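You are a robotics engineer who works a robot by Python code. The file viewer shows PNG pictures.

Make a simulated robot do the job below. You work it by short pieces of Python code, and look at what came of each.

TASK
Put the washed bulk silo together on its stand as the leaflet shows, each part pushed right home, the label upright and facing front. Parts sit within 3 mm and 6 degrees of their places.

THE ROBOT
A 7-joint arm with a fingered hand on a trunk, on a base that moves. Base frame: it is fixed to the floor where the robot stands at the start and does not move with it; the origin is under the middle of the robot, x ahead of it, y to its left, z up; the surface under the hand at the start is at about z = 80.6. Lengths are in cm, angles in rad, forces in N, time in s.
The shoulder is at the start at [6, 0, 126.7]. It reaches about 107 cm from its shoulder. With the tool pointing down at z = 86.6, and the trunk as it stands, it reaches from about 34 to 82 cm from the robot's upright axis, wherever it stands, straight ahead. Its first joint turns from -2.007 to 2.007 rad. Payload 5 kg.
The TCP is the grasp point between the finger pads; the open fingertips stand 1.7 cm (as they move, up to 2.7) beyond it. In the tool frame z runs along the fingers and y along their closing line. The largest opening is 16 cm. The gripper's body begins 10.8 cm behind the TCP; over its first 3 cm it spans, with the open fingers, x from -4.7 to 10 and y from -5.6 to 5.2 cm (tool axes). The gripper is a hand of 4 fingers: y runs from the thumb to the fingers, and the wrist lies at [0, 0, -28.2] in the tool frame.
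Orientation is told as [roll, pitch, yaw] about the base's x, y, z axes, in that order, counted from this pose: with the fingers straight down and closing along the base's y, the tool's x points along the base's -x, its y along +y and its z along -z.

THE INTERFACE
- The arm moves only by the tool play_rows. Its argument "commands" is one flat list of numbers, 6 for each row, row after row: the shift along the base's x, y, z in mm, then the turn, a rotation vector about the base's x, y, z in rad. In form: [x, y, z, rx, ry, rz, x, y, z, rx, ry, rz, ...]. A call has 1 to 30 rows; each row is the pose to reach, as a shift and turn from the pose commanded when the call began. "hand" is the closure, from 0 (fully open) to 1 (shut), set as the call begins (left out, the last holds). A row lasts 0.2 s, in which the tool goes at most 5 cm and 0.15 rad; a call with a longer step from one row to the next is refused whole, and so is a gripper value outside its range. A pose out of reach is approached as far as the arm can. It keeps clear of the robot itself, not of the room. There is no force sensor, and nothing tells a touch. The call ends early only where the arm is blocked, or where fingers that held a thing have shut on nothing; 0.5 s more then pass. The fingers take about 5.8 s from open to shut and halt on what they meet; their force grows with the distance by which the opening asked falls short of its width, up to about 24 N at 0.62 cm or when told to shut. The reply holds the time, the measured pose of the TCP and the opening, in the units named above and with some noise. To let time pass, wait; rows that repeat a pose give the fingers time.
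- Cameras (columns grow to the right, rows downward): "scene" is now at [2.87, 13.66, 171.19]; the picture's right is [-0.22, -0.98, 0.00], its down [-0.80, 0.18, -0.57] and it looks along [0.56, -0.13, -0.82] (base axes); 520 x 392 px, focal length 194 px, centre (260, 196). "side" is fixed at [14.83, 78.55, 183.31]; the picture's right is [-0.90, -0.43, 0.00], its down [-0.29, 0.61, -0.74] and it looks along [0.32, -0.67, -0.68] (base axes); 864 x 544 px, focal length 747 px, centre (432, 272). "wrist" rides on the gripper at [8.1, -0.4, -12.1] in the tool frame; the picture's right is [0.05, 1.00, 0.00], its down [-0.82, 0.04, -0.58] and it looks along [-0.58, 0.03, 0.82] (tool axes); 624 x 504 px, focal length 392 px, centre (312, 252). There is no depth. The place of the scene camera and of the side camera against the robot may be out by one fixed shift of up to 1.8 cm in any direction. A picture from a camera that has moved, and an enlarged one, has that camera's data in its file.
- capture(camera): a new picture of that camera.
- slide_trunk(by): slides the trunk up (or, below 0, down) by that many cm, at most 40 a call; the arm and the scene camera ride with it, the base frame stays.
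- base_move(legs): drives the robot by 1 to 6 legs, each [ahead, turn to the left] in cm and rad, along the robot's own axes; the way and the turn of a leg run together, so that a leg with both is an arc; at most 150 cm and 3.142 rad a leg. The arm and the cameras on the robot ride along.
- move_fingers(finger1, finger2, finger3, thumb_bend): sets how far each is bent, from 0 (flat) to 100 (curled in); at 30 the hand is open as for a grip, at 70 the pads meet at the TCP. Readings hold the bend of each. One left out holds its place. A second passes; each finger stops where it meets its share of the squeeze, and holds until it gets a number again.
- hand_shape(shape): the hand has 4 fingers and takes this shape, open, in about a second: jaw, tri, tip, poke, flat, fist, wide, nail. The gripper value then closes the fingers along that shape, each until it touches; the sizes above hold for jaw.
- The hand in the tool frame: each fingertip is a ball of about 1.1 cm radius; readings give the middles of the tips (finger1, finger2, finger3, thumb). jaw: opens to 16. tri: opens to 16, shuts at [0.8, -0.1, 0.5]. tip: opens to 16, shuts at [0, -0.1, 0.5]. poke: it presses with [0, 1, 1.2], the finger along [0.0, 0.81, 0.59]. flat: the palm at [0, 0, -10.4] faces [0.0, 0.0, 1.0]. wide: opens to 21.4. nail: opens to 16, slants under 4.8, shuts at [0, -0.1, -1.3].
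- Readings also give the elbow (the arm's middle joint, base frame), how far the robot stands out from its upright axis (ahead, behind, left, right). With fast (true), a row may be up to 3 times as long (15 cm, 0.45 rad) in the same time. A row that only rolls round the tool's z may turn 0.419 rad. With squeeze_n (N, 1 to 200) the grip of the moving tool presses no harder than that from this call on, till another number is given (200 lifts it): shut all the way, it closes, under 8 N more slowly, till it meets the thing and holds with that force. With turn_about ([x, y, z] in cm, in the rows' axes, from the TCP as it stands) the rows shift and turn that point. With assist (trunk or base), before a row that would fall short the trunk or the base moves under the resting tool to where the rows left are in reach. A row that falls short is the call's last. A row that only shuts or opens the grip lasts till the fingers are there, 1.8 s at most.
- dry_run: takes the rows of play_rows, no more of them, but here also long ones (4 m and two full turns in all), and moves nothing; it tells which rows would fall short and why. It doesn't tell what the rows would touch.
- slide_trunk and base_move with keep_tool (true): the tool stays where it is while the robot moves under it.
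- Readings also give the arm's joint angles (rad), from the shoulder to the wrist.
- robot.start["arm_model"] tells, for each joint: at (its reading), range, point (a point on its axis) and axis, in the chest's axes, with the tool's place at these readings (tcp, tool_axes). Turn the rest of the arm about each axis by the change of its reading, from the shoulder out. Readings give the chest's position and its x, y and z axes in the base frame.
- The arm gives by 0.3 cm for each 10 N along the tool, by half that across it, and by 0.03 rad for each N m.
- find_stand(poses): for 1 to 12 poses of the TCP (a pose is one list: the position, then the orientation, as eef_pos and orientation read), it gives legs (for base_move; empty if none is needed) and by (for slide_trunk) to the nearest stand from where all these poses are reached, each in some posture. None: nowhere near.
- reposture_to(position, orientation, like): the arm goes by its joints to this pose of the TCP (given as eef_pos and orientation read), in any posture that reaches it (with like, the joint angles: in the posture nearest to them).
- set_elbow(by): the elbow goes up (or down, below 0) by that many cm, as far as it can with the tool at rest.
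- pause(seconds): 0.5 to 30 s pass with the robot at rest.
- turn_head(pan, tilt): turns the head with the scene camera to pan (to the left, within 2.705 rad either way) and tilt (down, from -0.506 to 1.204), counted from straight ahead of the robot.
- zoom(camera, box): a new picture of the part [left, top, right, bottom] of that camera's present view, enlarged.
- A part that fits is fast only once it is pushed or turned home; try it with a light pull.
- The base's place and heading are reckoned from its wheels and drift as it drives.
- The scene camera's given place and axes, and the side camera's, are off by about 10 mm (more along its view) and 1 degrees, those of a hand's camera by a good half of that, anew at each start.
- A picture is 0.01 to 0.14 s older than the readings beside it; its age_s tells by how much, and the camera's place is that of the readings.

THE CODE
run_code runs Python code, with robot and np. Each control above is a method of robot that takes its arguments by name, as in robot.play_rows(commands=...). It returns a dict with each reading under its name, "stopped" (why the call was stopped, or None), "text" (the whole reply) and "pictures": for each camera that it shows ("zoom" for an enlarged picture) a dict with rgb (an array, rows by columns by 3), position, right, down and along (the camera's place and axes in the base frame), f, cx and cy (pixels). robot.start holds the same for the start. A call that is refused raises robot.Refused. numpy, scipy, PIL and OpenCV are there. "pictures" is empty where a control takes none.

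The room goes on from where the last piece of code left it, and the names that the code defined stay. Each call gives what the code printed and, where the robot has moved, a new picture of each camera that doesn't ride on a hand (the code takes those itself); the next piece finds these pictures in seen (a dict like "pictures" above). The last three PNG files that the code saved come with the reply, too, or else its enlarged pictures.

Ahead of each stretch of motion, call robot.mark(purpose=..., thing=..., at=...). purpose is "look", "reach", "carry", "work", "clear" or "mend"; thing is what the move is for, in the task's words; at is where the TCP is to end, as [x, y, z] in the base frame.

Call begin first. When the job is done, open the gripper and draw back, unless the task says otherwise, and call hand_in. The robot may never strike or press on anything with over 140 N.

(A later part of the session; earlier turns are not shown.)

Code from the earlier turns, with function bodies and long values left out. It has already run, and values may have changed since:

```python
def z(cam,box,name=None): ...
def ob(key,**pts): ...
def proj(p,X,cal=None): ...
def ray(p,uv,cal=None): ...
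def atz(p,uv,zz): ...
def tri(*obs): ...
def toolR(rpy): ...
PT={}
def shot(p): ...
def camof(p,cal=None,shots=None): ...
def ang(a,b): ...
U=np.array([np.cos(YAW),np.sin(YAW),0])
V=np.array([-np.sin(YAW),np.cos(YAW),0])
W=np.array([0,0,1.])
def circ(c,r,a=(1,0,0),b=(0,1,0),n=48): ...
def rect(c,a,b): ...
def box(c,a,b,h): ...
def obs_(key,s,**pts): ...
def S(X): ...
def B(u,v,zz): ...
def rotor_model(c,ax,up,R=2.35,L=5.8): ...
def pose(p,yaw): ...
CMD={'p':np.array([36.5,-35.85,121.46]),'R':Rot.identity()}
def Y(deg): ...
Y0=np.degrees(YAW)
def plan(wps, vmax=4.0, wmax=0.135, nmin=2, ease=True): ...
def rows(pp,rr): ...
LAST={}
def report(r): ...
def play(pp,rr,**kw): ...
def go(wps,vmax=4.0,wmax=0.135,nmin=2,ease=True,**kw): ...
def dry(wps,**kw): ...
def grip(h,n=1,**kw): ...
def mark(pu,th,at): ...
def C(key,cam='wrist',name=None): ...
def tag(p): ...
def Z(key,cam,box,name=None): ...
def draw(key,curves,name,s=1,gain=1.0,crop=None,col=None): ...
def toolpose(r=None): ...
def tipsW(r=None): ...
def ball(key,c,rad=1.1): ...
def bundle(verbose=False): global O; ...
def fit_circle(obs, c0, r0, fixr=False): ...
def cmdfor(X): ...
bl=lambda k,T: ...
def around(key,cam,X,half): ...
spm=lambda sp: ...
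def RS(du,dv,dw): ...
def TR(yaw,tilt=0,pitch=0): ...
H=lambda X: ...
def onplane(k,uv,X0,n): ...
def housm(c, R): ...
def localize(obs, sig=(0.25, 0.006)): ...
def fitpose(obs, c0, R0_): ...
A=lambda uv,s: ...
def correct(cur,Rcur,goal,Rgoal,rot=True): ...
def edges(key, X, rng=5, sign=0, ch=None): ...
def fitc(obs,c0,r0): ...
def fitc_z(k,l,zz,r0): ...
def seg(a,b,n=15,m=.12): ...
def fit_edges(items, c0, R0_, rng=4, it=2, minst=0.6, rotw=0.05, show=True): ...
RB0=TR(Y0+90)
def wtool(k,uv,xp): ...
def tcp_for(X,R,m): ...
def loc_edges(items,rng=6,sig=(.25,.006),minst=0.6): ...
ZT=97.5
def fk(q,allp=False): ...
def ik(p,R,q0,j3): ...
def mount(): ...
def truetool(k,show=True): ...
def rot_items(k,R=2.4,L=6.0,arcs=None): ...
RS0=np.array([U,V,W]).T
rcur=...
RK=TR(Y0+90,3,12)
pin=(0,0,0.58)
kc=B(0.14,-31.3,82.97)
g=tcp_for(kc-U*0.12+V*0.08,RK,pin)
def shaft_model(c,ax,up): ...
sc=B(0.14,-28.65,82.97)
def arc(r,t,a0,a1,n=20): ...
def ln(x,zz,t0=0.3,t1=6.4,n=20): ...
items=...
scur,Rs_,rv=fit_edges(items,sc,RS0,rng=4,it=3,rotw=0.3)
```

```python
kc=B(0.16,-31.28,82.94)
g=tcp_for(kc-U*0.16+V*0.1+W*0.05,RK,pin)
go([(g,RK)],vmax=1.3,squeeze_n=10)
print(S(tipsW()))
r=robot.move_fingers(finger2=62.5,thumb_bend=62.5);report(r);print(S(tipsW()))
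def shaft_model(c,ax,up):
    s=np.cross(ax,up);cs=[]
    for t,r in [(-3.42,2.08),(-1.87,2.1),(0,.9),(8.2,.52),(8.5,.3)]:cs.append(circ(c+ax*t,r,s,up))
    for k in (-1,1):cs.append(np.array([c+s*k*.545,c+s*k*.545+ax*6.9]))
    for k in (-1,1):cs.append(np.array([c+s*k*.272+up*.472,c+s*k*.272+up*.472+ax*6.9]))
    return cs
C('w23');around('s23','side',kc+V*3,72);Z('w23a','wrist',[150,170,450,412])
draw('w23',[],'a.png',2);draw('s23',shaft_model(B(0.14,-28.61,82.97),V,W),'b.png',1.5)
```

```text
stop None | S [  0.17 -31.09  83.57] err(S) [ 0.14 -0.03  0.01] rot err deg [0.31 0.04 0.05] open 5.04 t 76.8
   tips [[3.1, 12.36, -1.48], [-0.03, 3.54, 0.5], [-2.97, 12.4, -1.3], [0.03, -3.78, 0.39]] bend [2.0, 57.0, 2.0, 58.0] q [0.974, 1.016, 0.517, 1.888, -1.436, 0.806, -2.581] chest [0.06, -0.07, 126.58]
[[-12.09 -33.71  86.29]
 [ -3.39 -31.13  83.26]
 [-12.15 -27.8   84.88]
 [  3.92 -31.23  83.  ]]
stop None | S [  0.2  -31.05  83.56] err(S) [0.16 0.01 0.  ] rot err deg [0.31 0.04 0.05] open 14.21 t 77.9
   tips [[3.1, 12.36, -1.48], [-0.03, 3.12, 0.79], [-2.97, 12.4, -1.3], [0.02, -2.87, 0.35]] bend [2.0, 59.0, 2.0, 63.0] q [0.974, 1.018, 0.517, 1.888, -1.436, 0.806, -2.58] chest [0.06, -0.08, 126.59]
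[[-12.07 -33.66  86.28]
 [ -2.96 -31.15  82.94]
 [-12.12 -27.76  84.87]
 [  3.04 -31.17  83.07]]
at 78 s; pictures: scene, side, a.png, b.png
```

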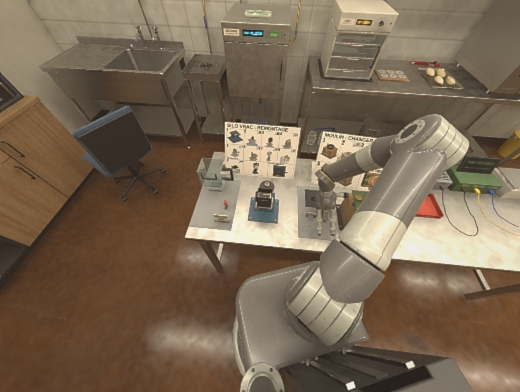

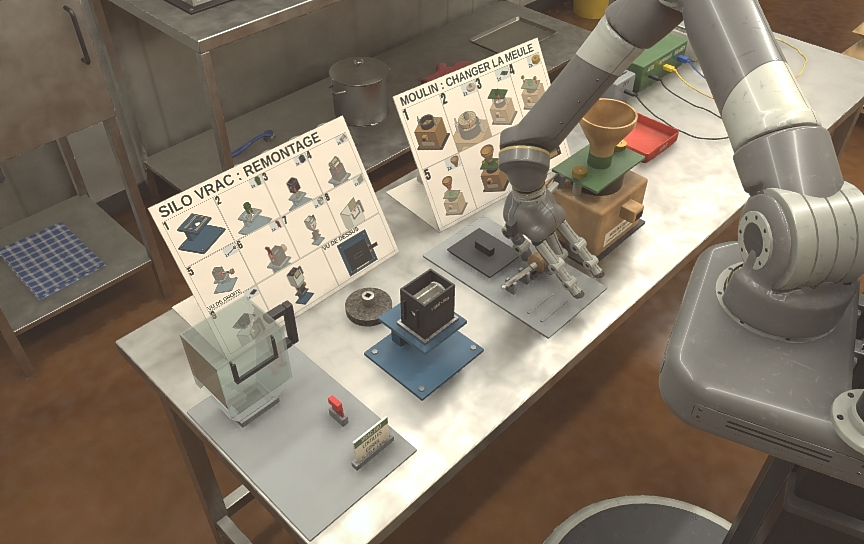

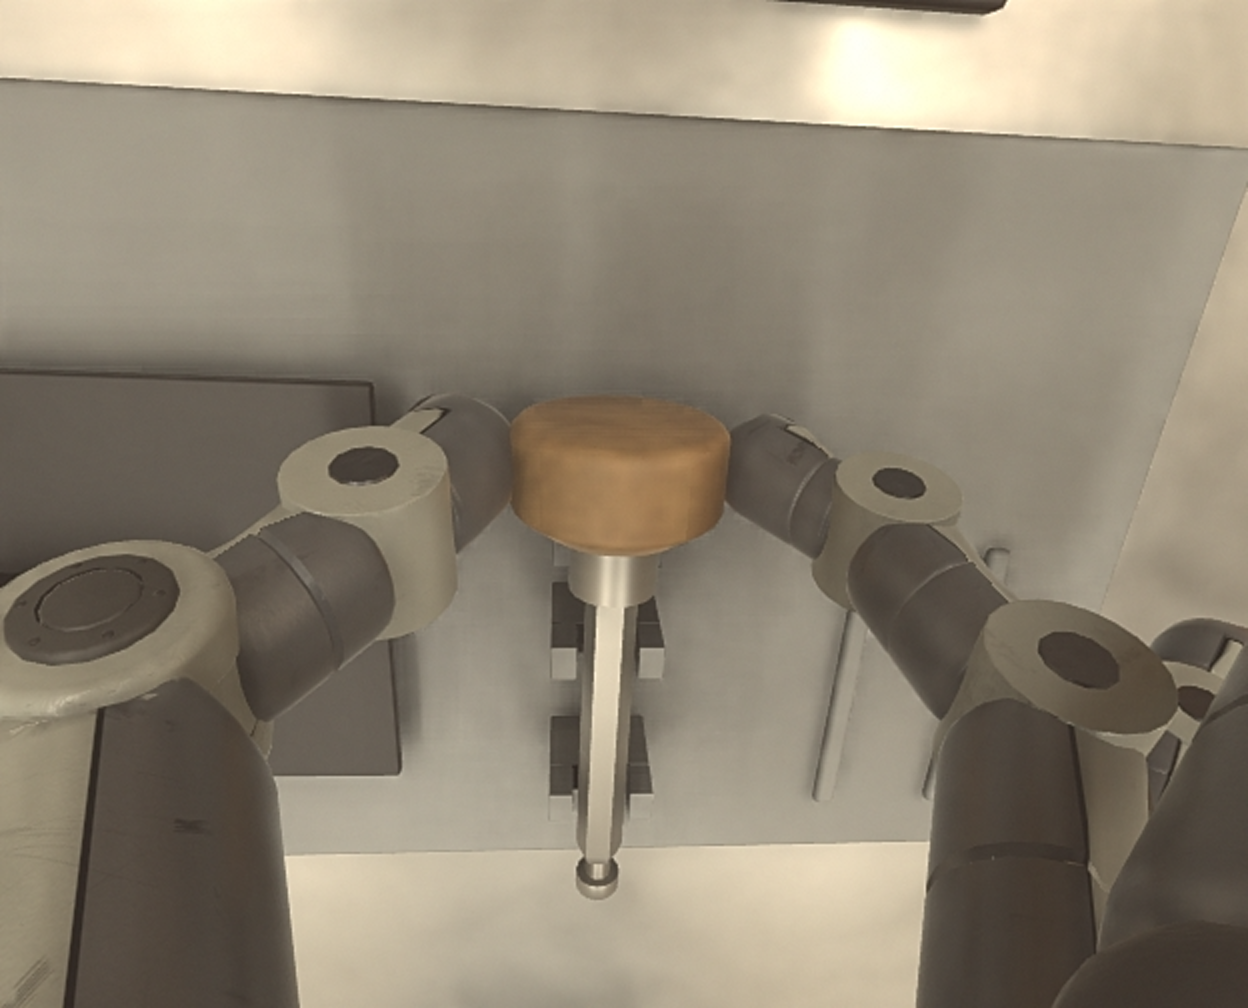

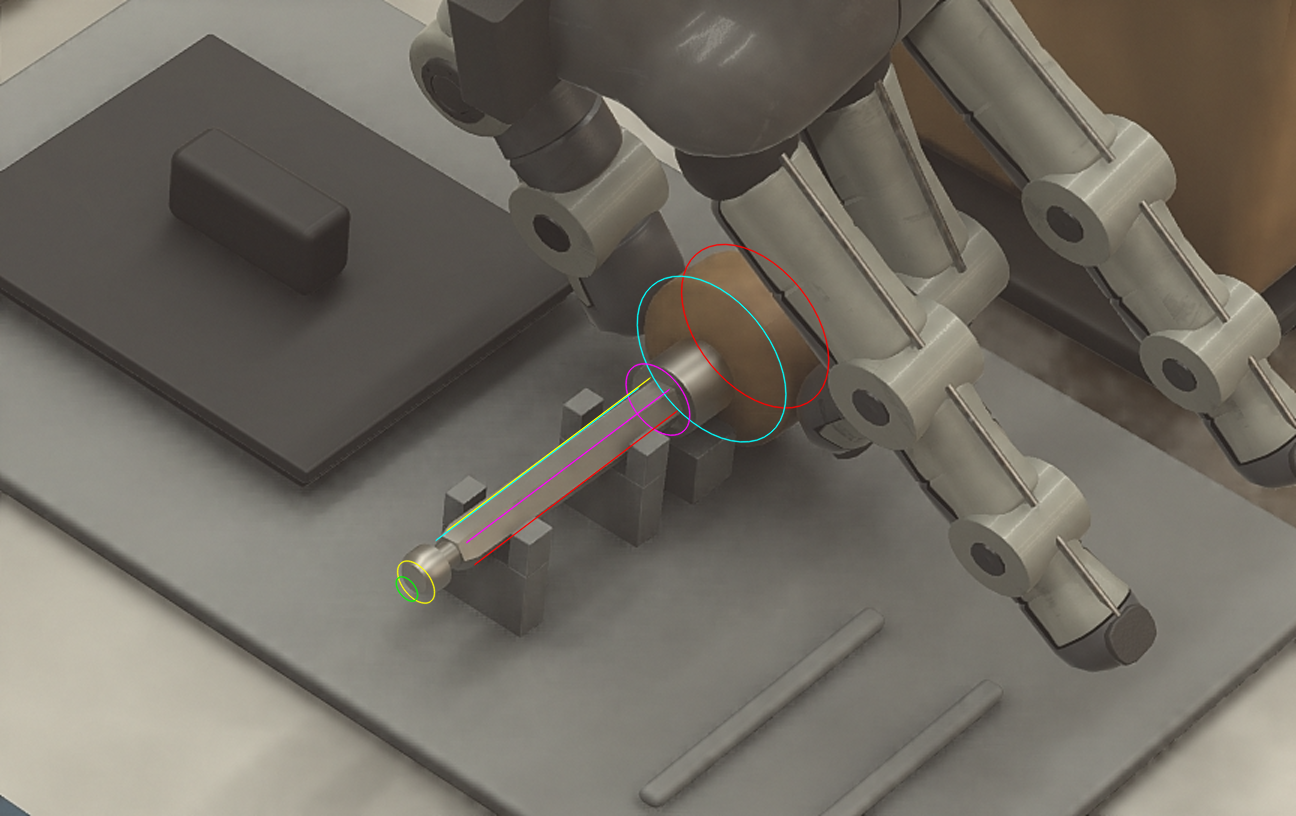

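```python
mark('carry','shaft',B(0,-6.1,94.3))
go([(CMD['p']+W*2.0,RK)],vmax=0.9)
C('w24');around('s24','side',kc+V*3,72);Z('w24a','wrist',[150,170,450,412])
draw('w24',[],'a.png',2);draw('s24',shaft_model(B(0.05,-28.61,84.97),V,W),'b.png',1.5)
```

```text
stop None | S [ -0.02 -31.    85.51] err(S) [-0.05  0.06 -0.05] rot err deg [0.31 0.04 0.17] open 14.19 t 79.1
   tips [[3.1, 12.36, -1.48], [-0.03, 3.12, 0.79], [-2.97, 12.4, -1.3], [-0.01, -2.79, 0.41]] bend [2.0, 59.0, 2.0, 62.0] q [0.986, 0.974, 0.536, 1.911, -1.407, 0.822, -2.613] chest [0.05, -0.08, 126.59]
at 79 s; pictures: scene, side, a.png, b.png
```

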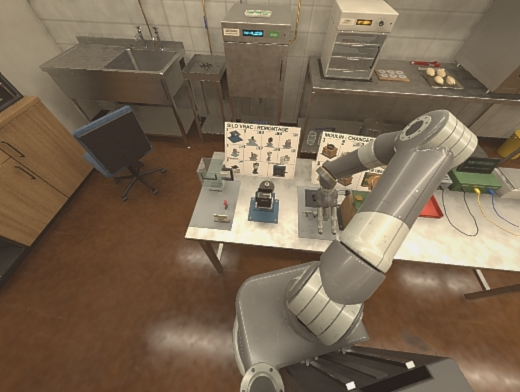

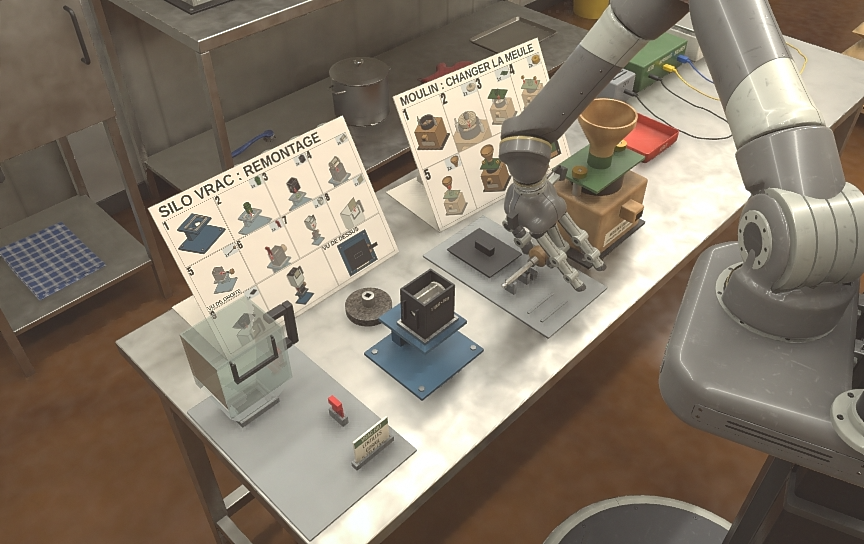

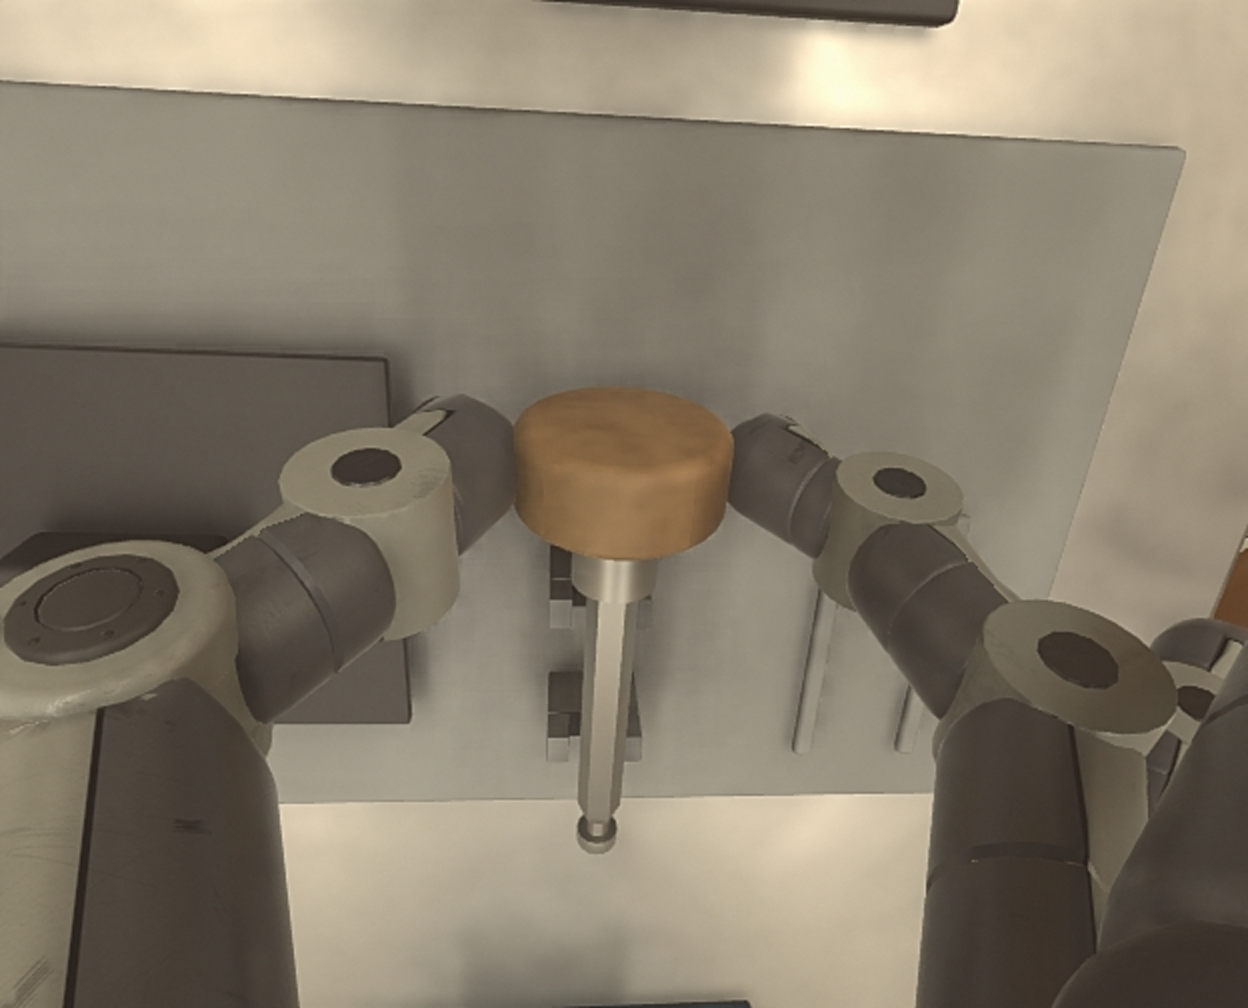

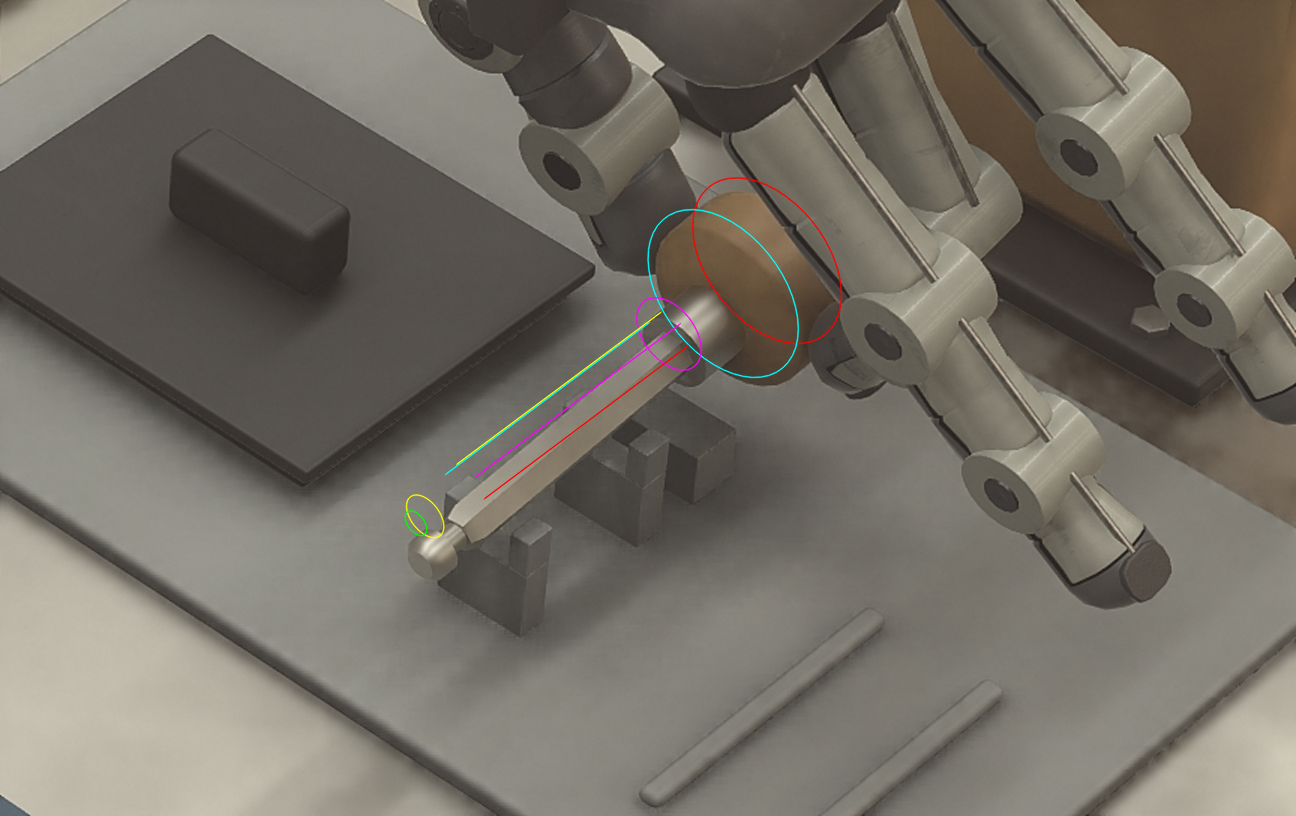

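```python
mark('mend','shaft',CMD['p']-W*2.0)
go([(CMD['p']-W*2.02,RK)],vmax=0.9,squeeze_n=20)
r=robot.move_fingers(finger2=65,thumb_bend=65);report(r);print(S(tipsW()))
C('w25');around('s25','side',kc+V*3,72)
draw('w25',[],'a.png',2);draw('s25',shaft_model(B(0.05,-28.61,82.97),V,W),'b.png',1.5)
```

```text
stop None | S [  0.2  -31.    83.66] err(S) [0.17 0.06 0.12] rot err deg [0.31 0.04 0.05] open 14.19 t 80.6
   tips [[3.1, 12.36, -1.48], [-0.03, 3.12, 0.79], [-3.02, 12.07, -1.11], [-0.01, -2.79, 0.41]] bend [2.0, 59.0, 4.0, 62.0] q [0.977, 1.016, 0.522, 1.89, -1.442, 0.81, -2.58] chest [0.06, -0.08, 126.55]
stop None | S [  0.3  -31.16  83.63] err(S) [ 0.27 -0.1   0.09] rot err deg [ 0.2 -0.3 -0.1] open 13.77 t 81.5
   tips [[3.1, 12.36, -1.48], [0.01, 3.42, 0.81], [-2.93, 11.78, -0.85], [0.02, -2.31, 0.59]] bend [2.0, 58.0, 6.0, 66.0] q [0.977, 1.016, 0.522, 1.887, -1.44, 0.81, -2.58] chest [-0.02, -0.02, 126.61]
[[-11.99 -33.74  86.28]
 [ -3.16 -31.29  83.  ]
 [-11.42 -27.97  84.4 ]
 [  2.58 -31.33  82.95]]
at 82 s; pictures: scene, side, a.png, b.png
```

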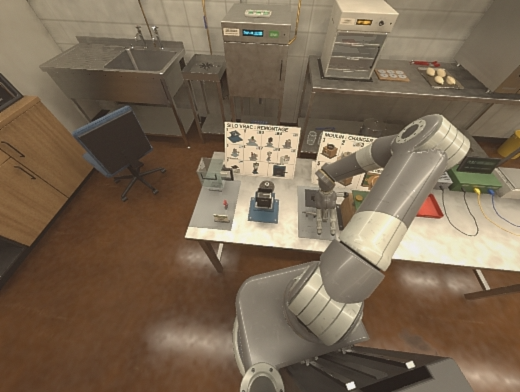

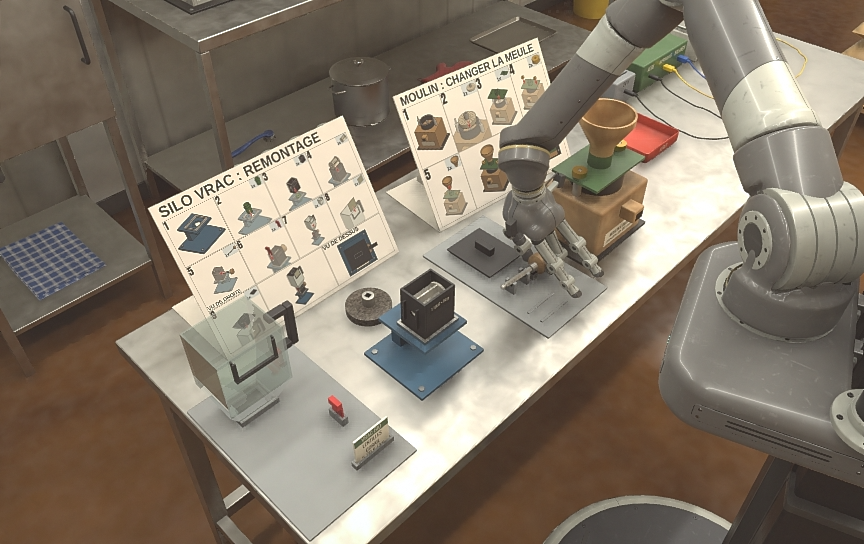

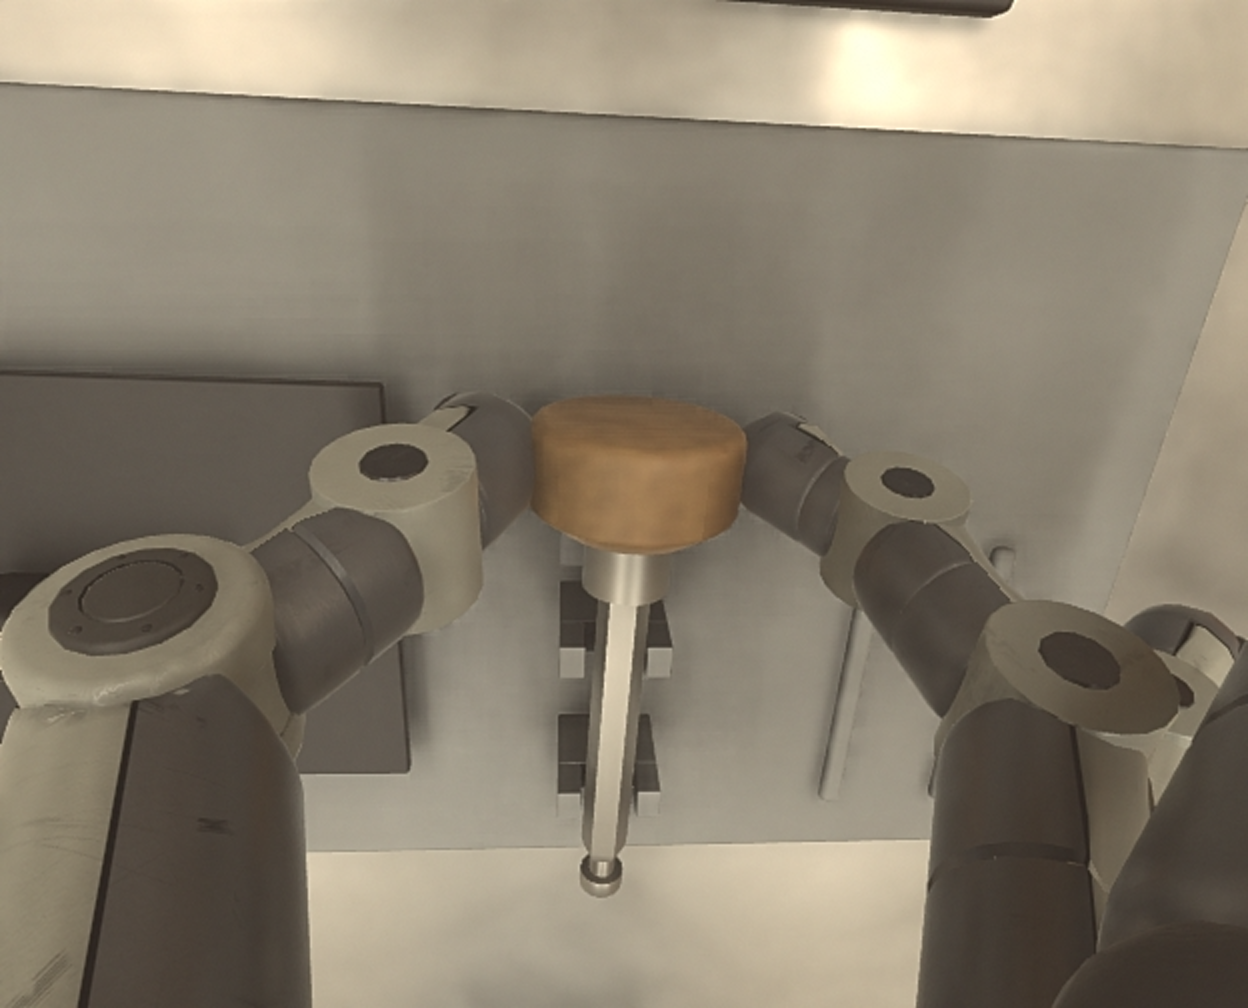

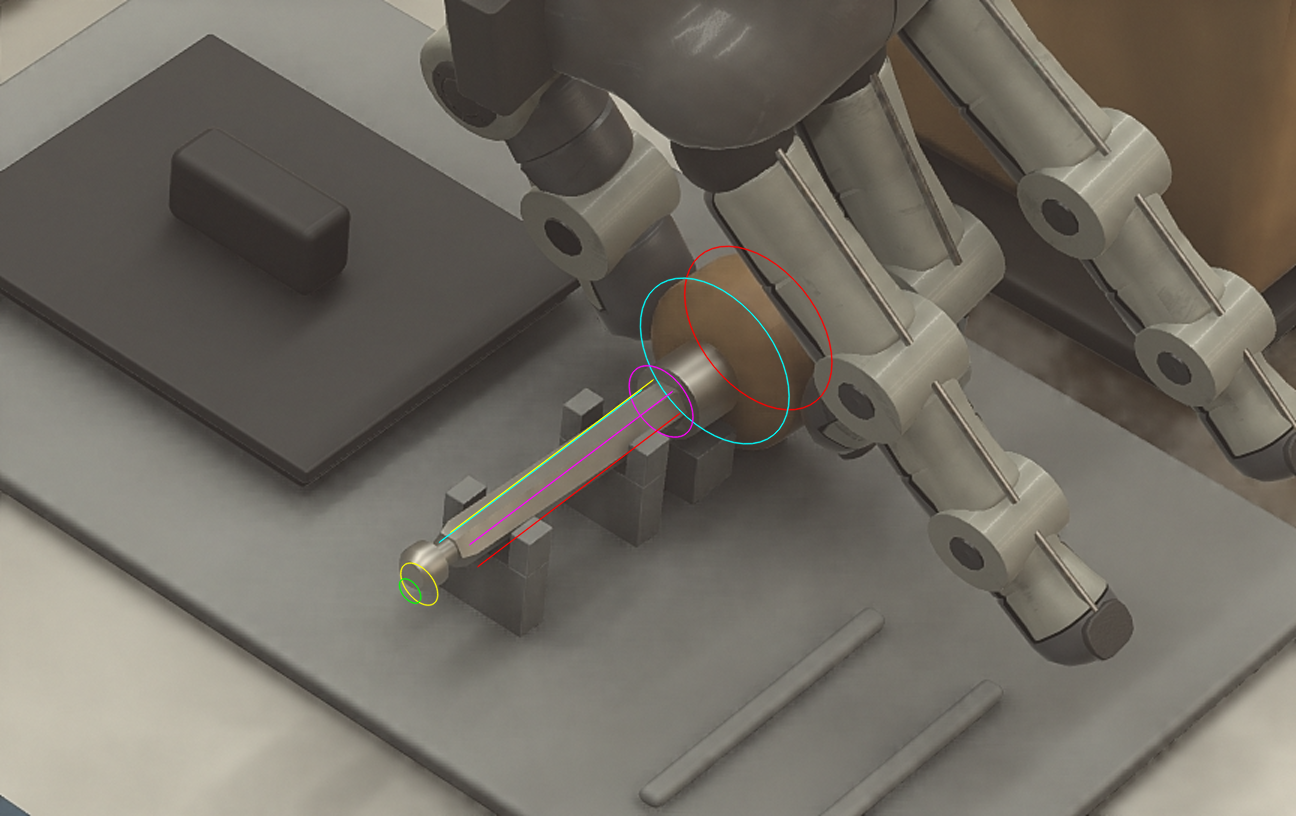

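```python
mark('carry','shaft',B(0,-6.1,94.3))
go([(CMD['p']+W*2.2+U*0.35,RK)],vmax=0.9)
print(LAST['shape'])
C('w26');around('s26','side',kc+V*3,72);Z('w26a','wrist',[150,190,460,450])
draw('w26',[],'a.png',2);draw('s26',shaft_model(B(0.05,-28.61,85.17),V,W),'b.png',1.5)
```

```text
stop None | S [  0.38 -31.04  85.67] err(S) [ 0.    0.02 -0.07] rot err deg [0.2  0.09 0.04] open 13.39 t 82.8
   tips [[3.1, 12.36, -1.48], [0.02, 3.75, 0.9], [-2.93, 11.78, -0.85], [0.01, -1.96, 0.39]] bend [2.0, 56.0, 6.0, 66.0] q [0.99, 0.976, 0.543, 1.901, -1.401, 0.834, -2.627] chest [-0.03, 0.04, 126.59]
fingers
at 83 s; pictures: scene, side, a.png, b.png
```

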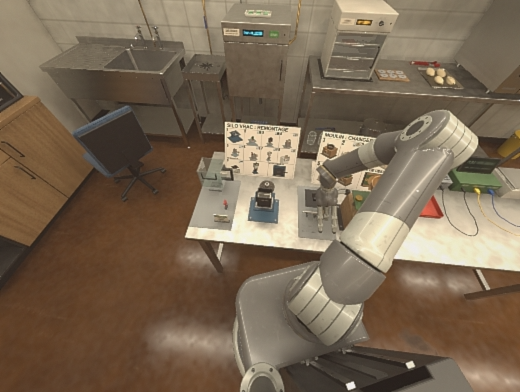

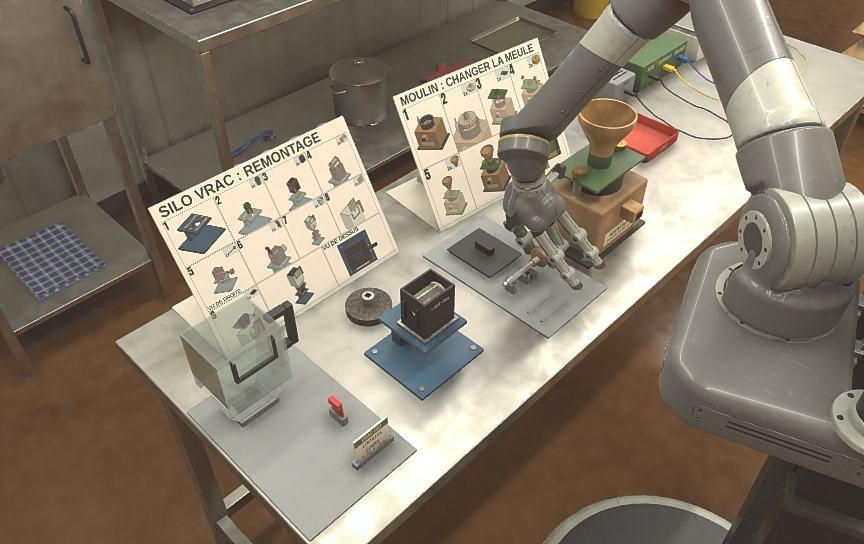

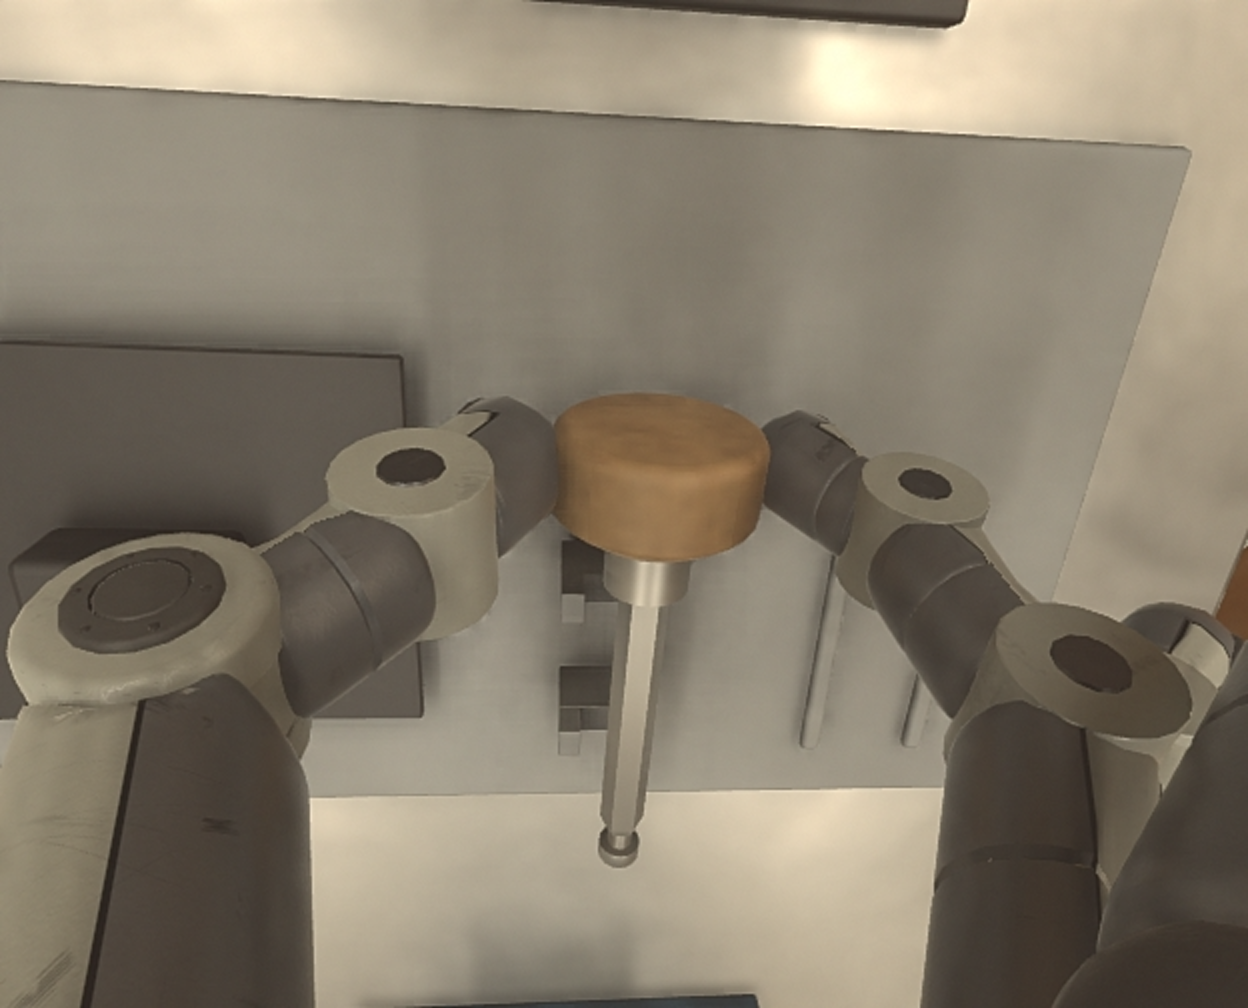

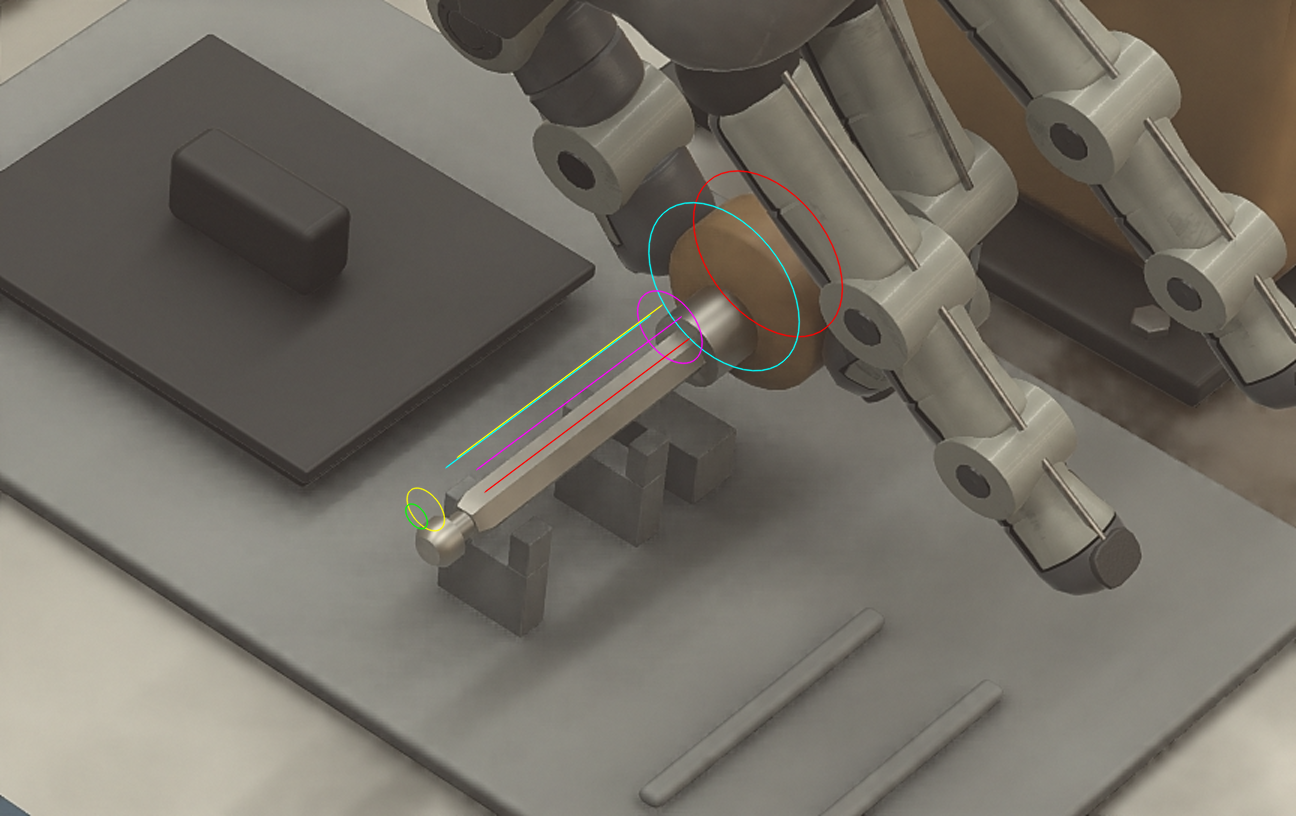

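```python
RK2=TR(Y0+90,3,7)
go([(CMD['p']+W*3.0+V*1.5,RK2)],vmax=1.5)
C('w27');around('s27','side',kc+V*4+W*4,72);Z('w27a','wrist',[150,190,460,450])
draw('w27',[],'a.png',2);draw('s27',[],'b.png',1.5)
```

```text
stop None | S [  0.59 -29.56  88.79] err(S) [0.21 0.   0.05] rot err deg [-0.22 -0.02  0.12] open 13.38 t 84.2
   tips [[3.1, 12.36, -1.48], [0.02, 3.75, 0.9], [-2.93, 11.78, -0.85], [0.01, -1.96, 0.39]] bend [2.0, 56.0, 6.0, 66.0] q [1.066, 0.929, 0.628, 1.918, -1.292, 0.853, -2.752] chest [-0.0, 0.04, 126.59]
at 84 s; pictures: scene, side, a.png, b.png
```

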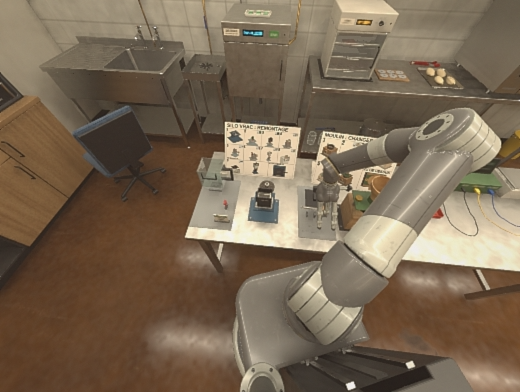

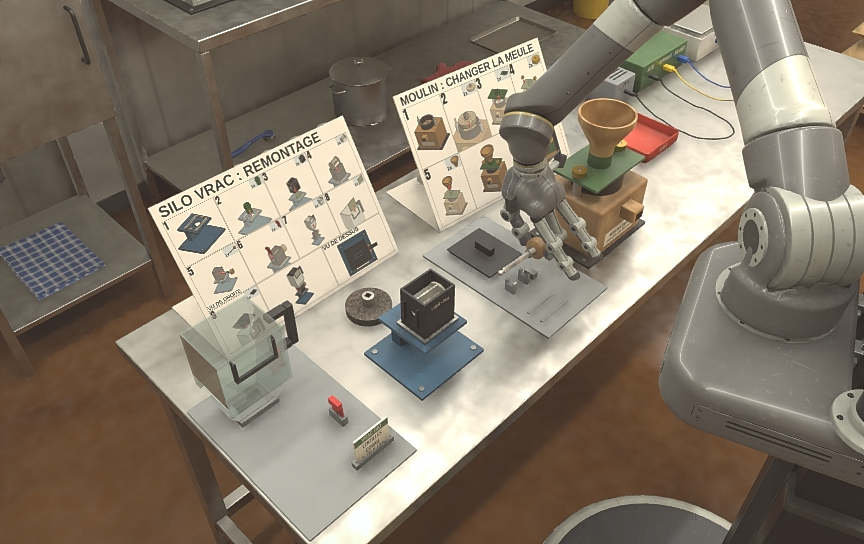

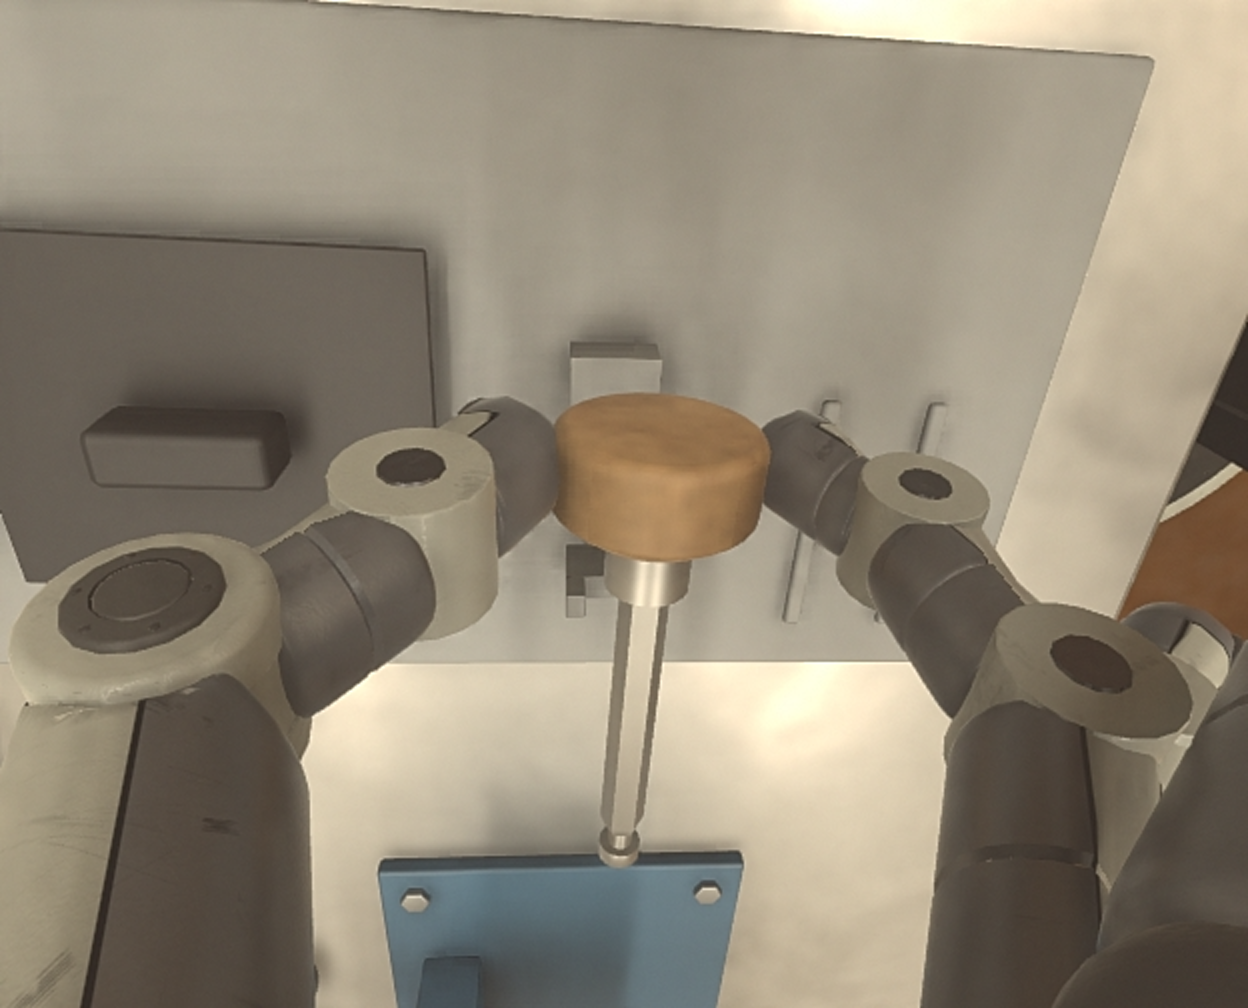

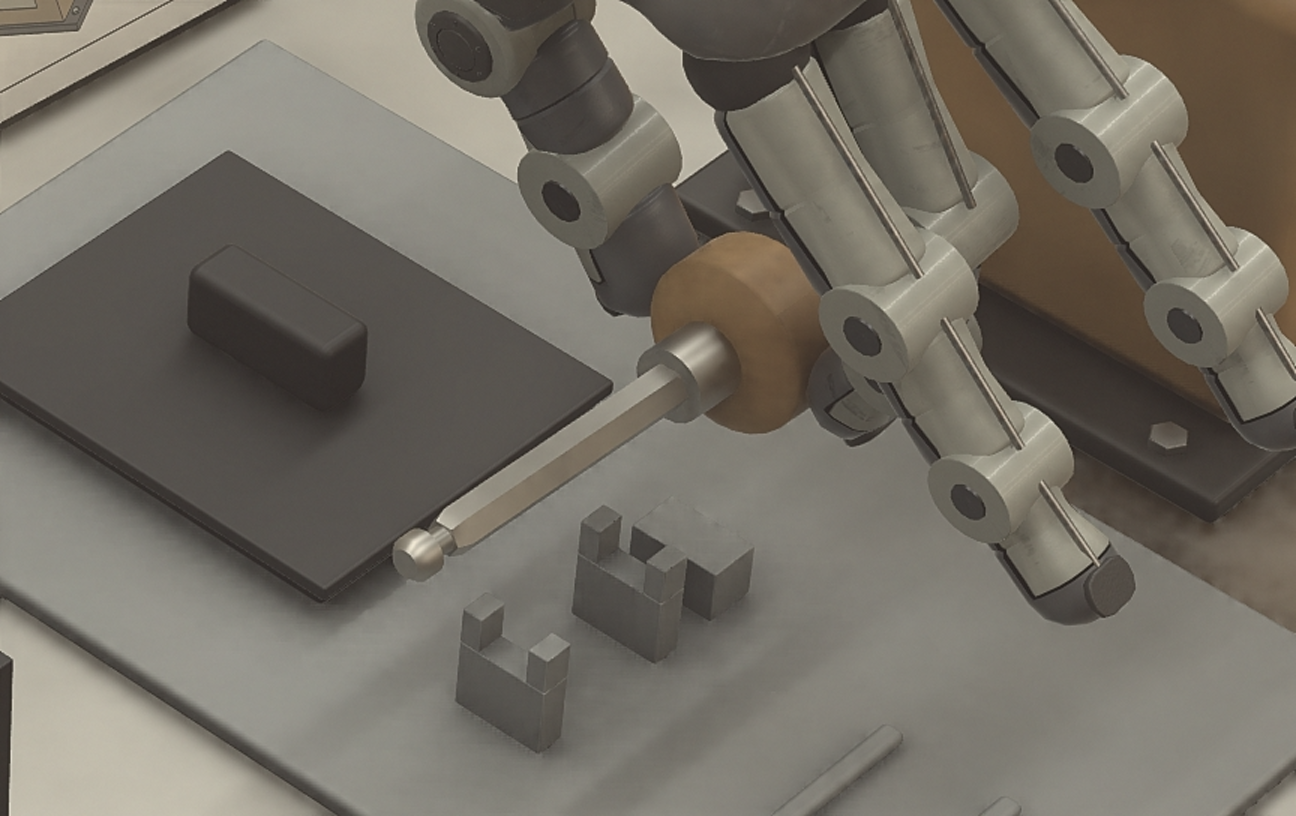

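```python
localize([('w27',n,A(uv,2)) for n,uv in dict(suLB=(576,606),bBR=(416,902),bFR=(708,894),lFR=(425,252),mRFR=(1154,60)).items()],sig=(.12,.003))
p,R=truetool('w27')
Z('w27b','wrist',[257,360,361,444]);around('s27b','side',tri(('s27',A((560,460),1.5)),('w27',A((635,720),2)))[0],45)
c1,R1_,_=fitpose([('s27',(0,8.5,0),A((409,562),1.5)),('s27',(0,0,0),A((669,386),1.5)),('w27',(0,7.8,0),A((619,845),2)),('w27',(0,0,.9),A((647,606),2)),('w27',(0,-3.5,0),A((662,432),2))],B(0,-27,88),RS0)
def shaft_items(w,s):
    return [(w,ln(.272,.472)),(w,ln(-.272,.472)),(w,ln(.545,0,.8)),(w,ln(-.545,0,.8)),(w,arc(.9,0,10,170)),(s,ln(-.545,0)),(s,ln(.272,.472)),(s,ln(-.272,.472)),(s,arc(.9,0,-110,200,40))]
scur,Rs_,rv=fit_edges(shaft_items('w27a','s27b'),c1,R1_,rng=4,it=3,rotw=0.1)
for k,n,s in [('w27a','a.png',2),('w27b','b.png',1.5),('s27b','c.png',1.5)]:draw(k,shaft_model(scur,Rs_[:,1],Rs_[:,2])+[circ(scur+Rs_[:,1]*7.8,.52,Rs_[:,0],Rs_[:,2])],n,s,1.1)
```

```text
loc [ 0.02 -0.1  -0.04] [-0.1  -0.02  0.02] max px 0.38869572441845435
true tool [  0.61 -29.74  88.75] minus cmd [ 0.23 -0.18  0.02] rot [-0.21 -0.06  0.11]
pose S [ -0.41 -26.98  88.17] rot(u,v,w) deg [ 2.38  6.59 -0.63] res [-1.8 -0.1 -0.2 -0.4  2.6 -0.4  0.1  0.8  0.2 -1.8]
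edge pose S [ -0.38 -27.02  88.1 ] rot [-1.16 -4.38 -0.7 ] n 198 med 0.18959334655881988
at 84 s; pictures: a.png, b.png, c.png
```

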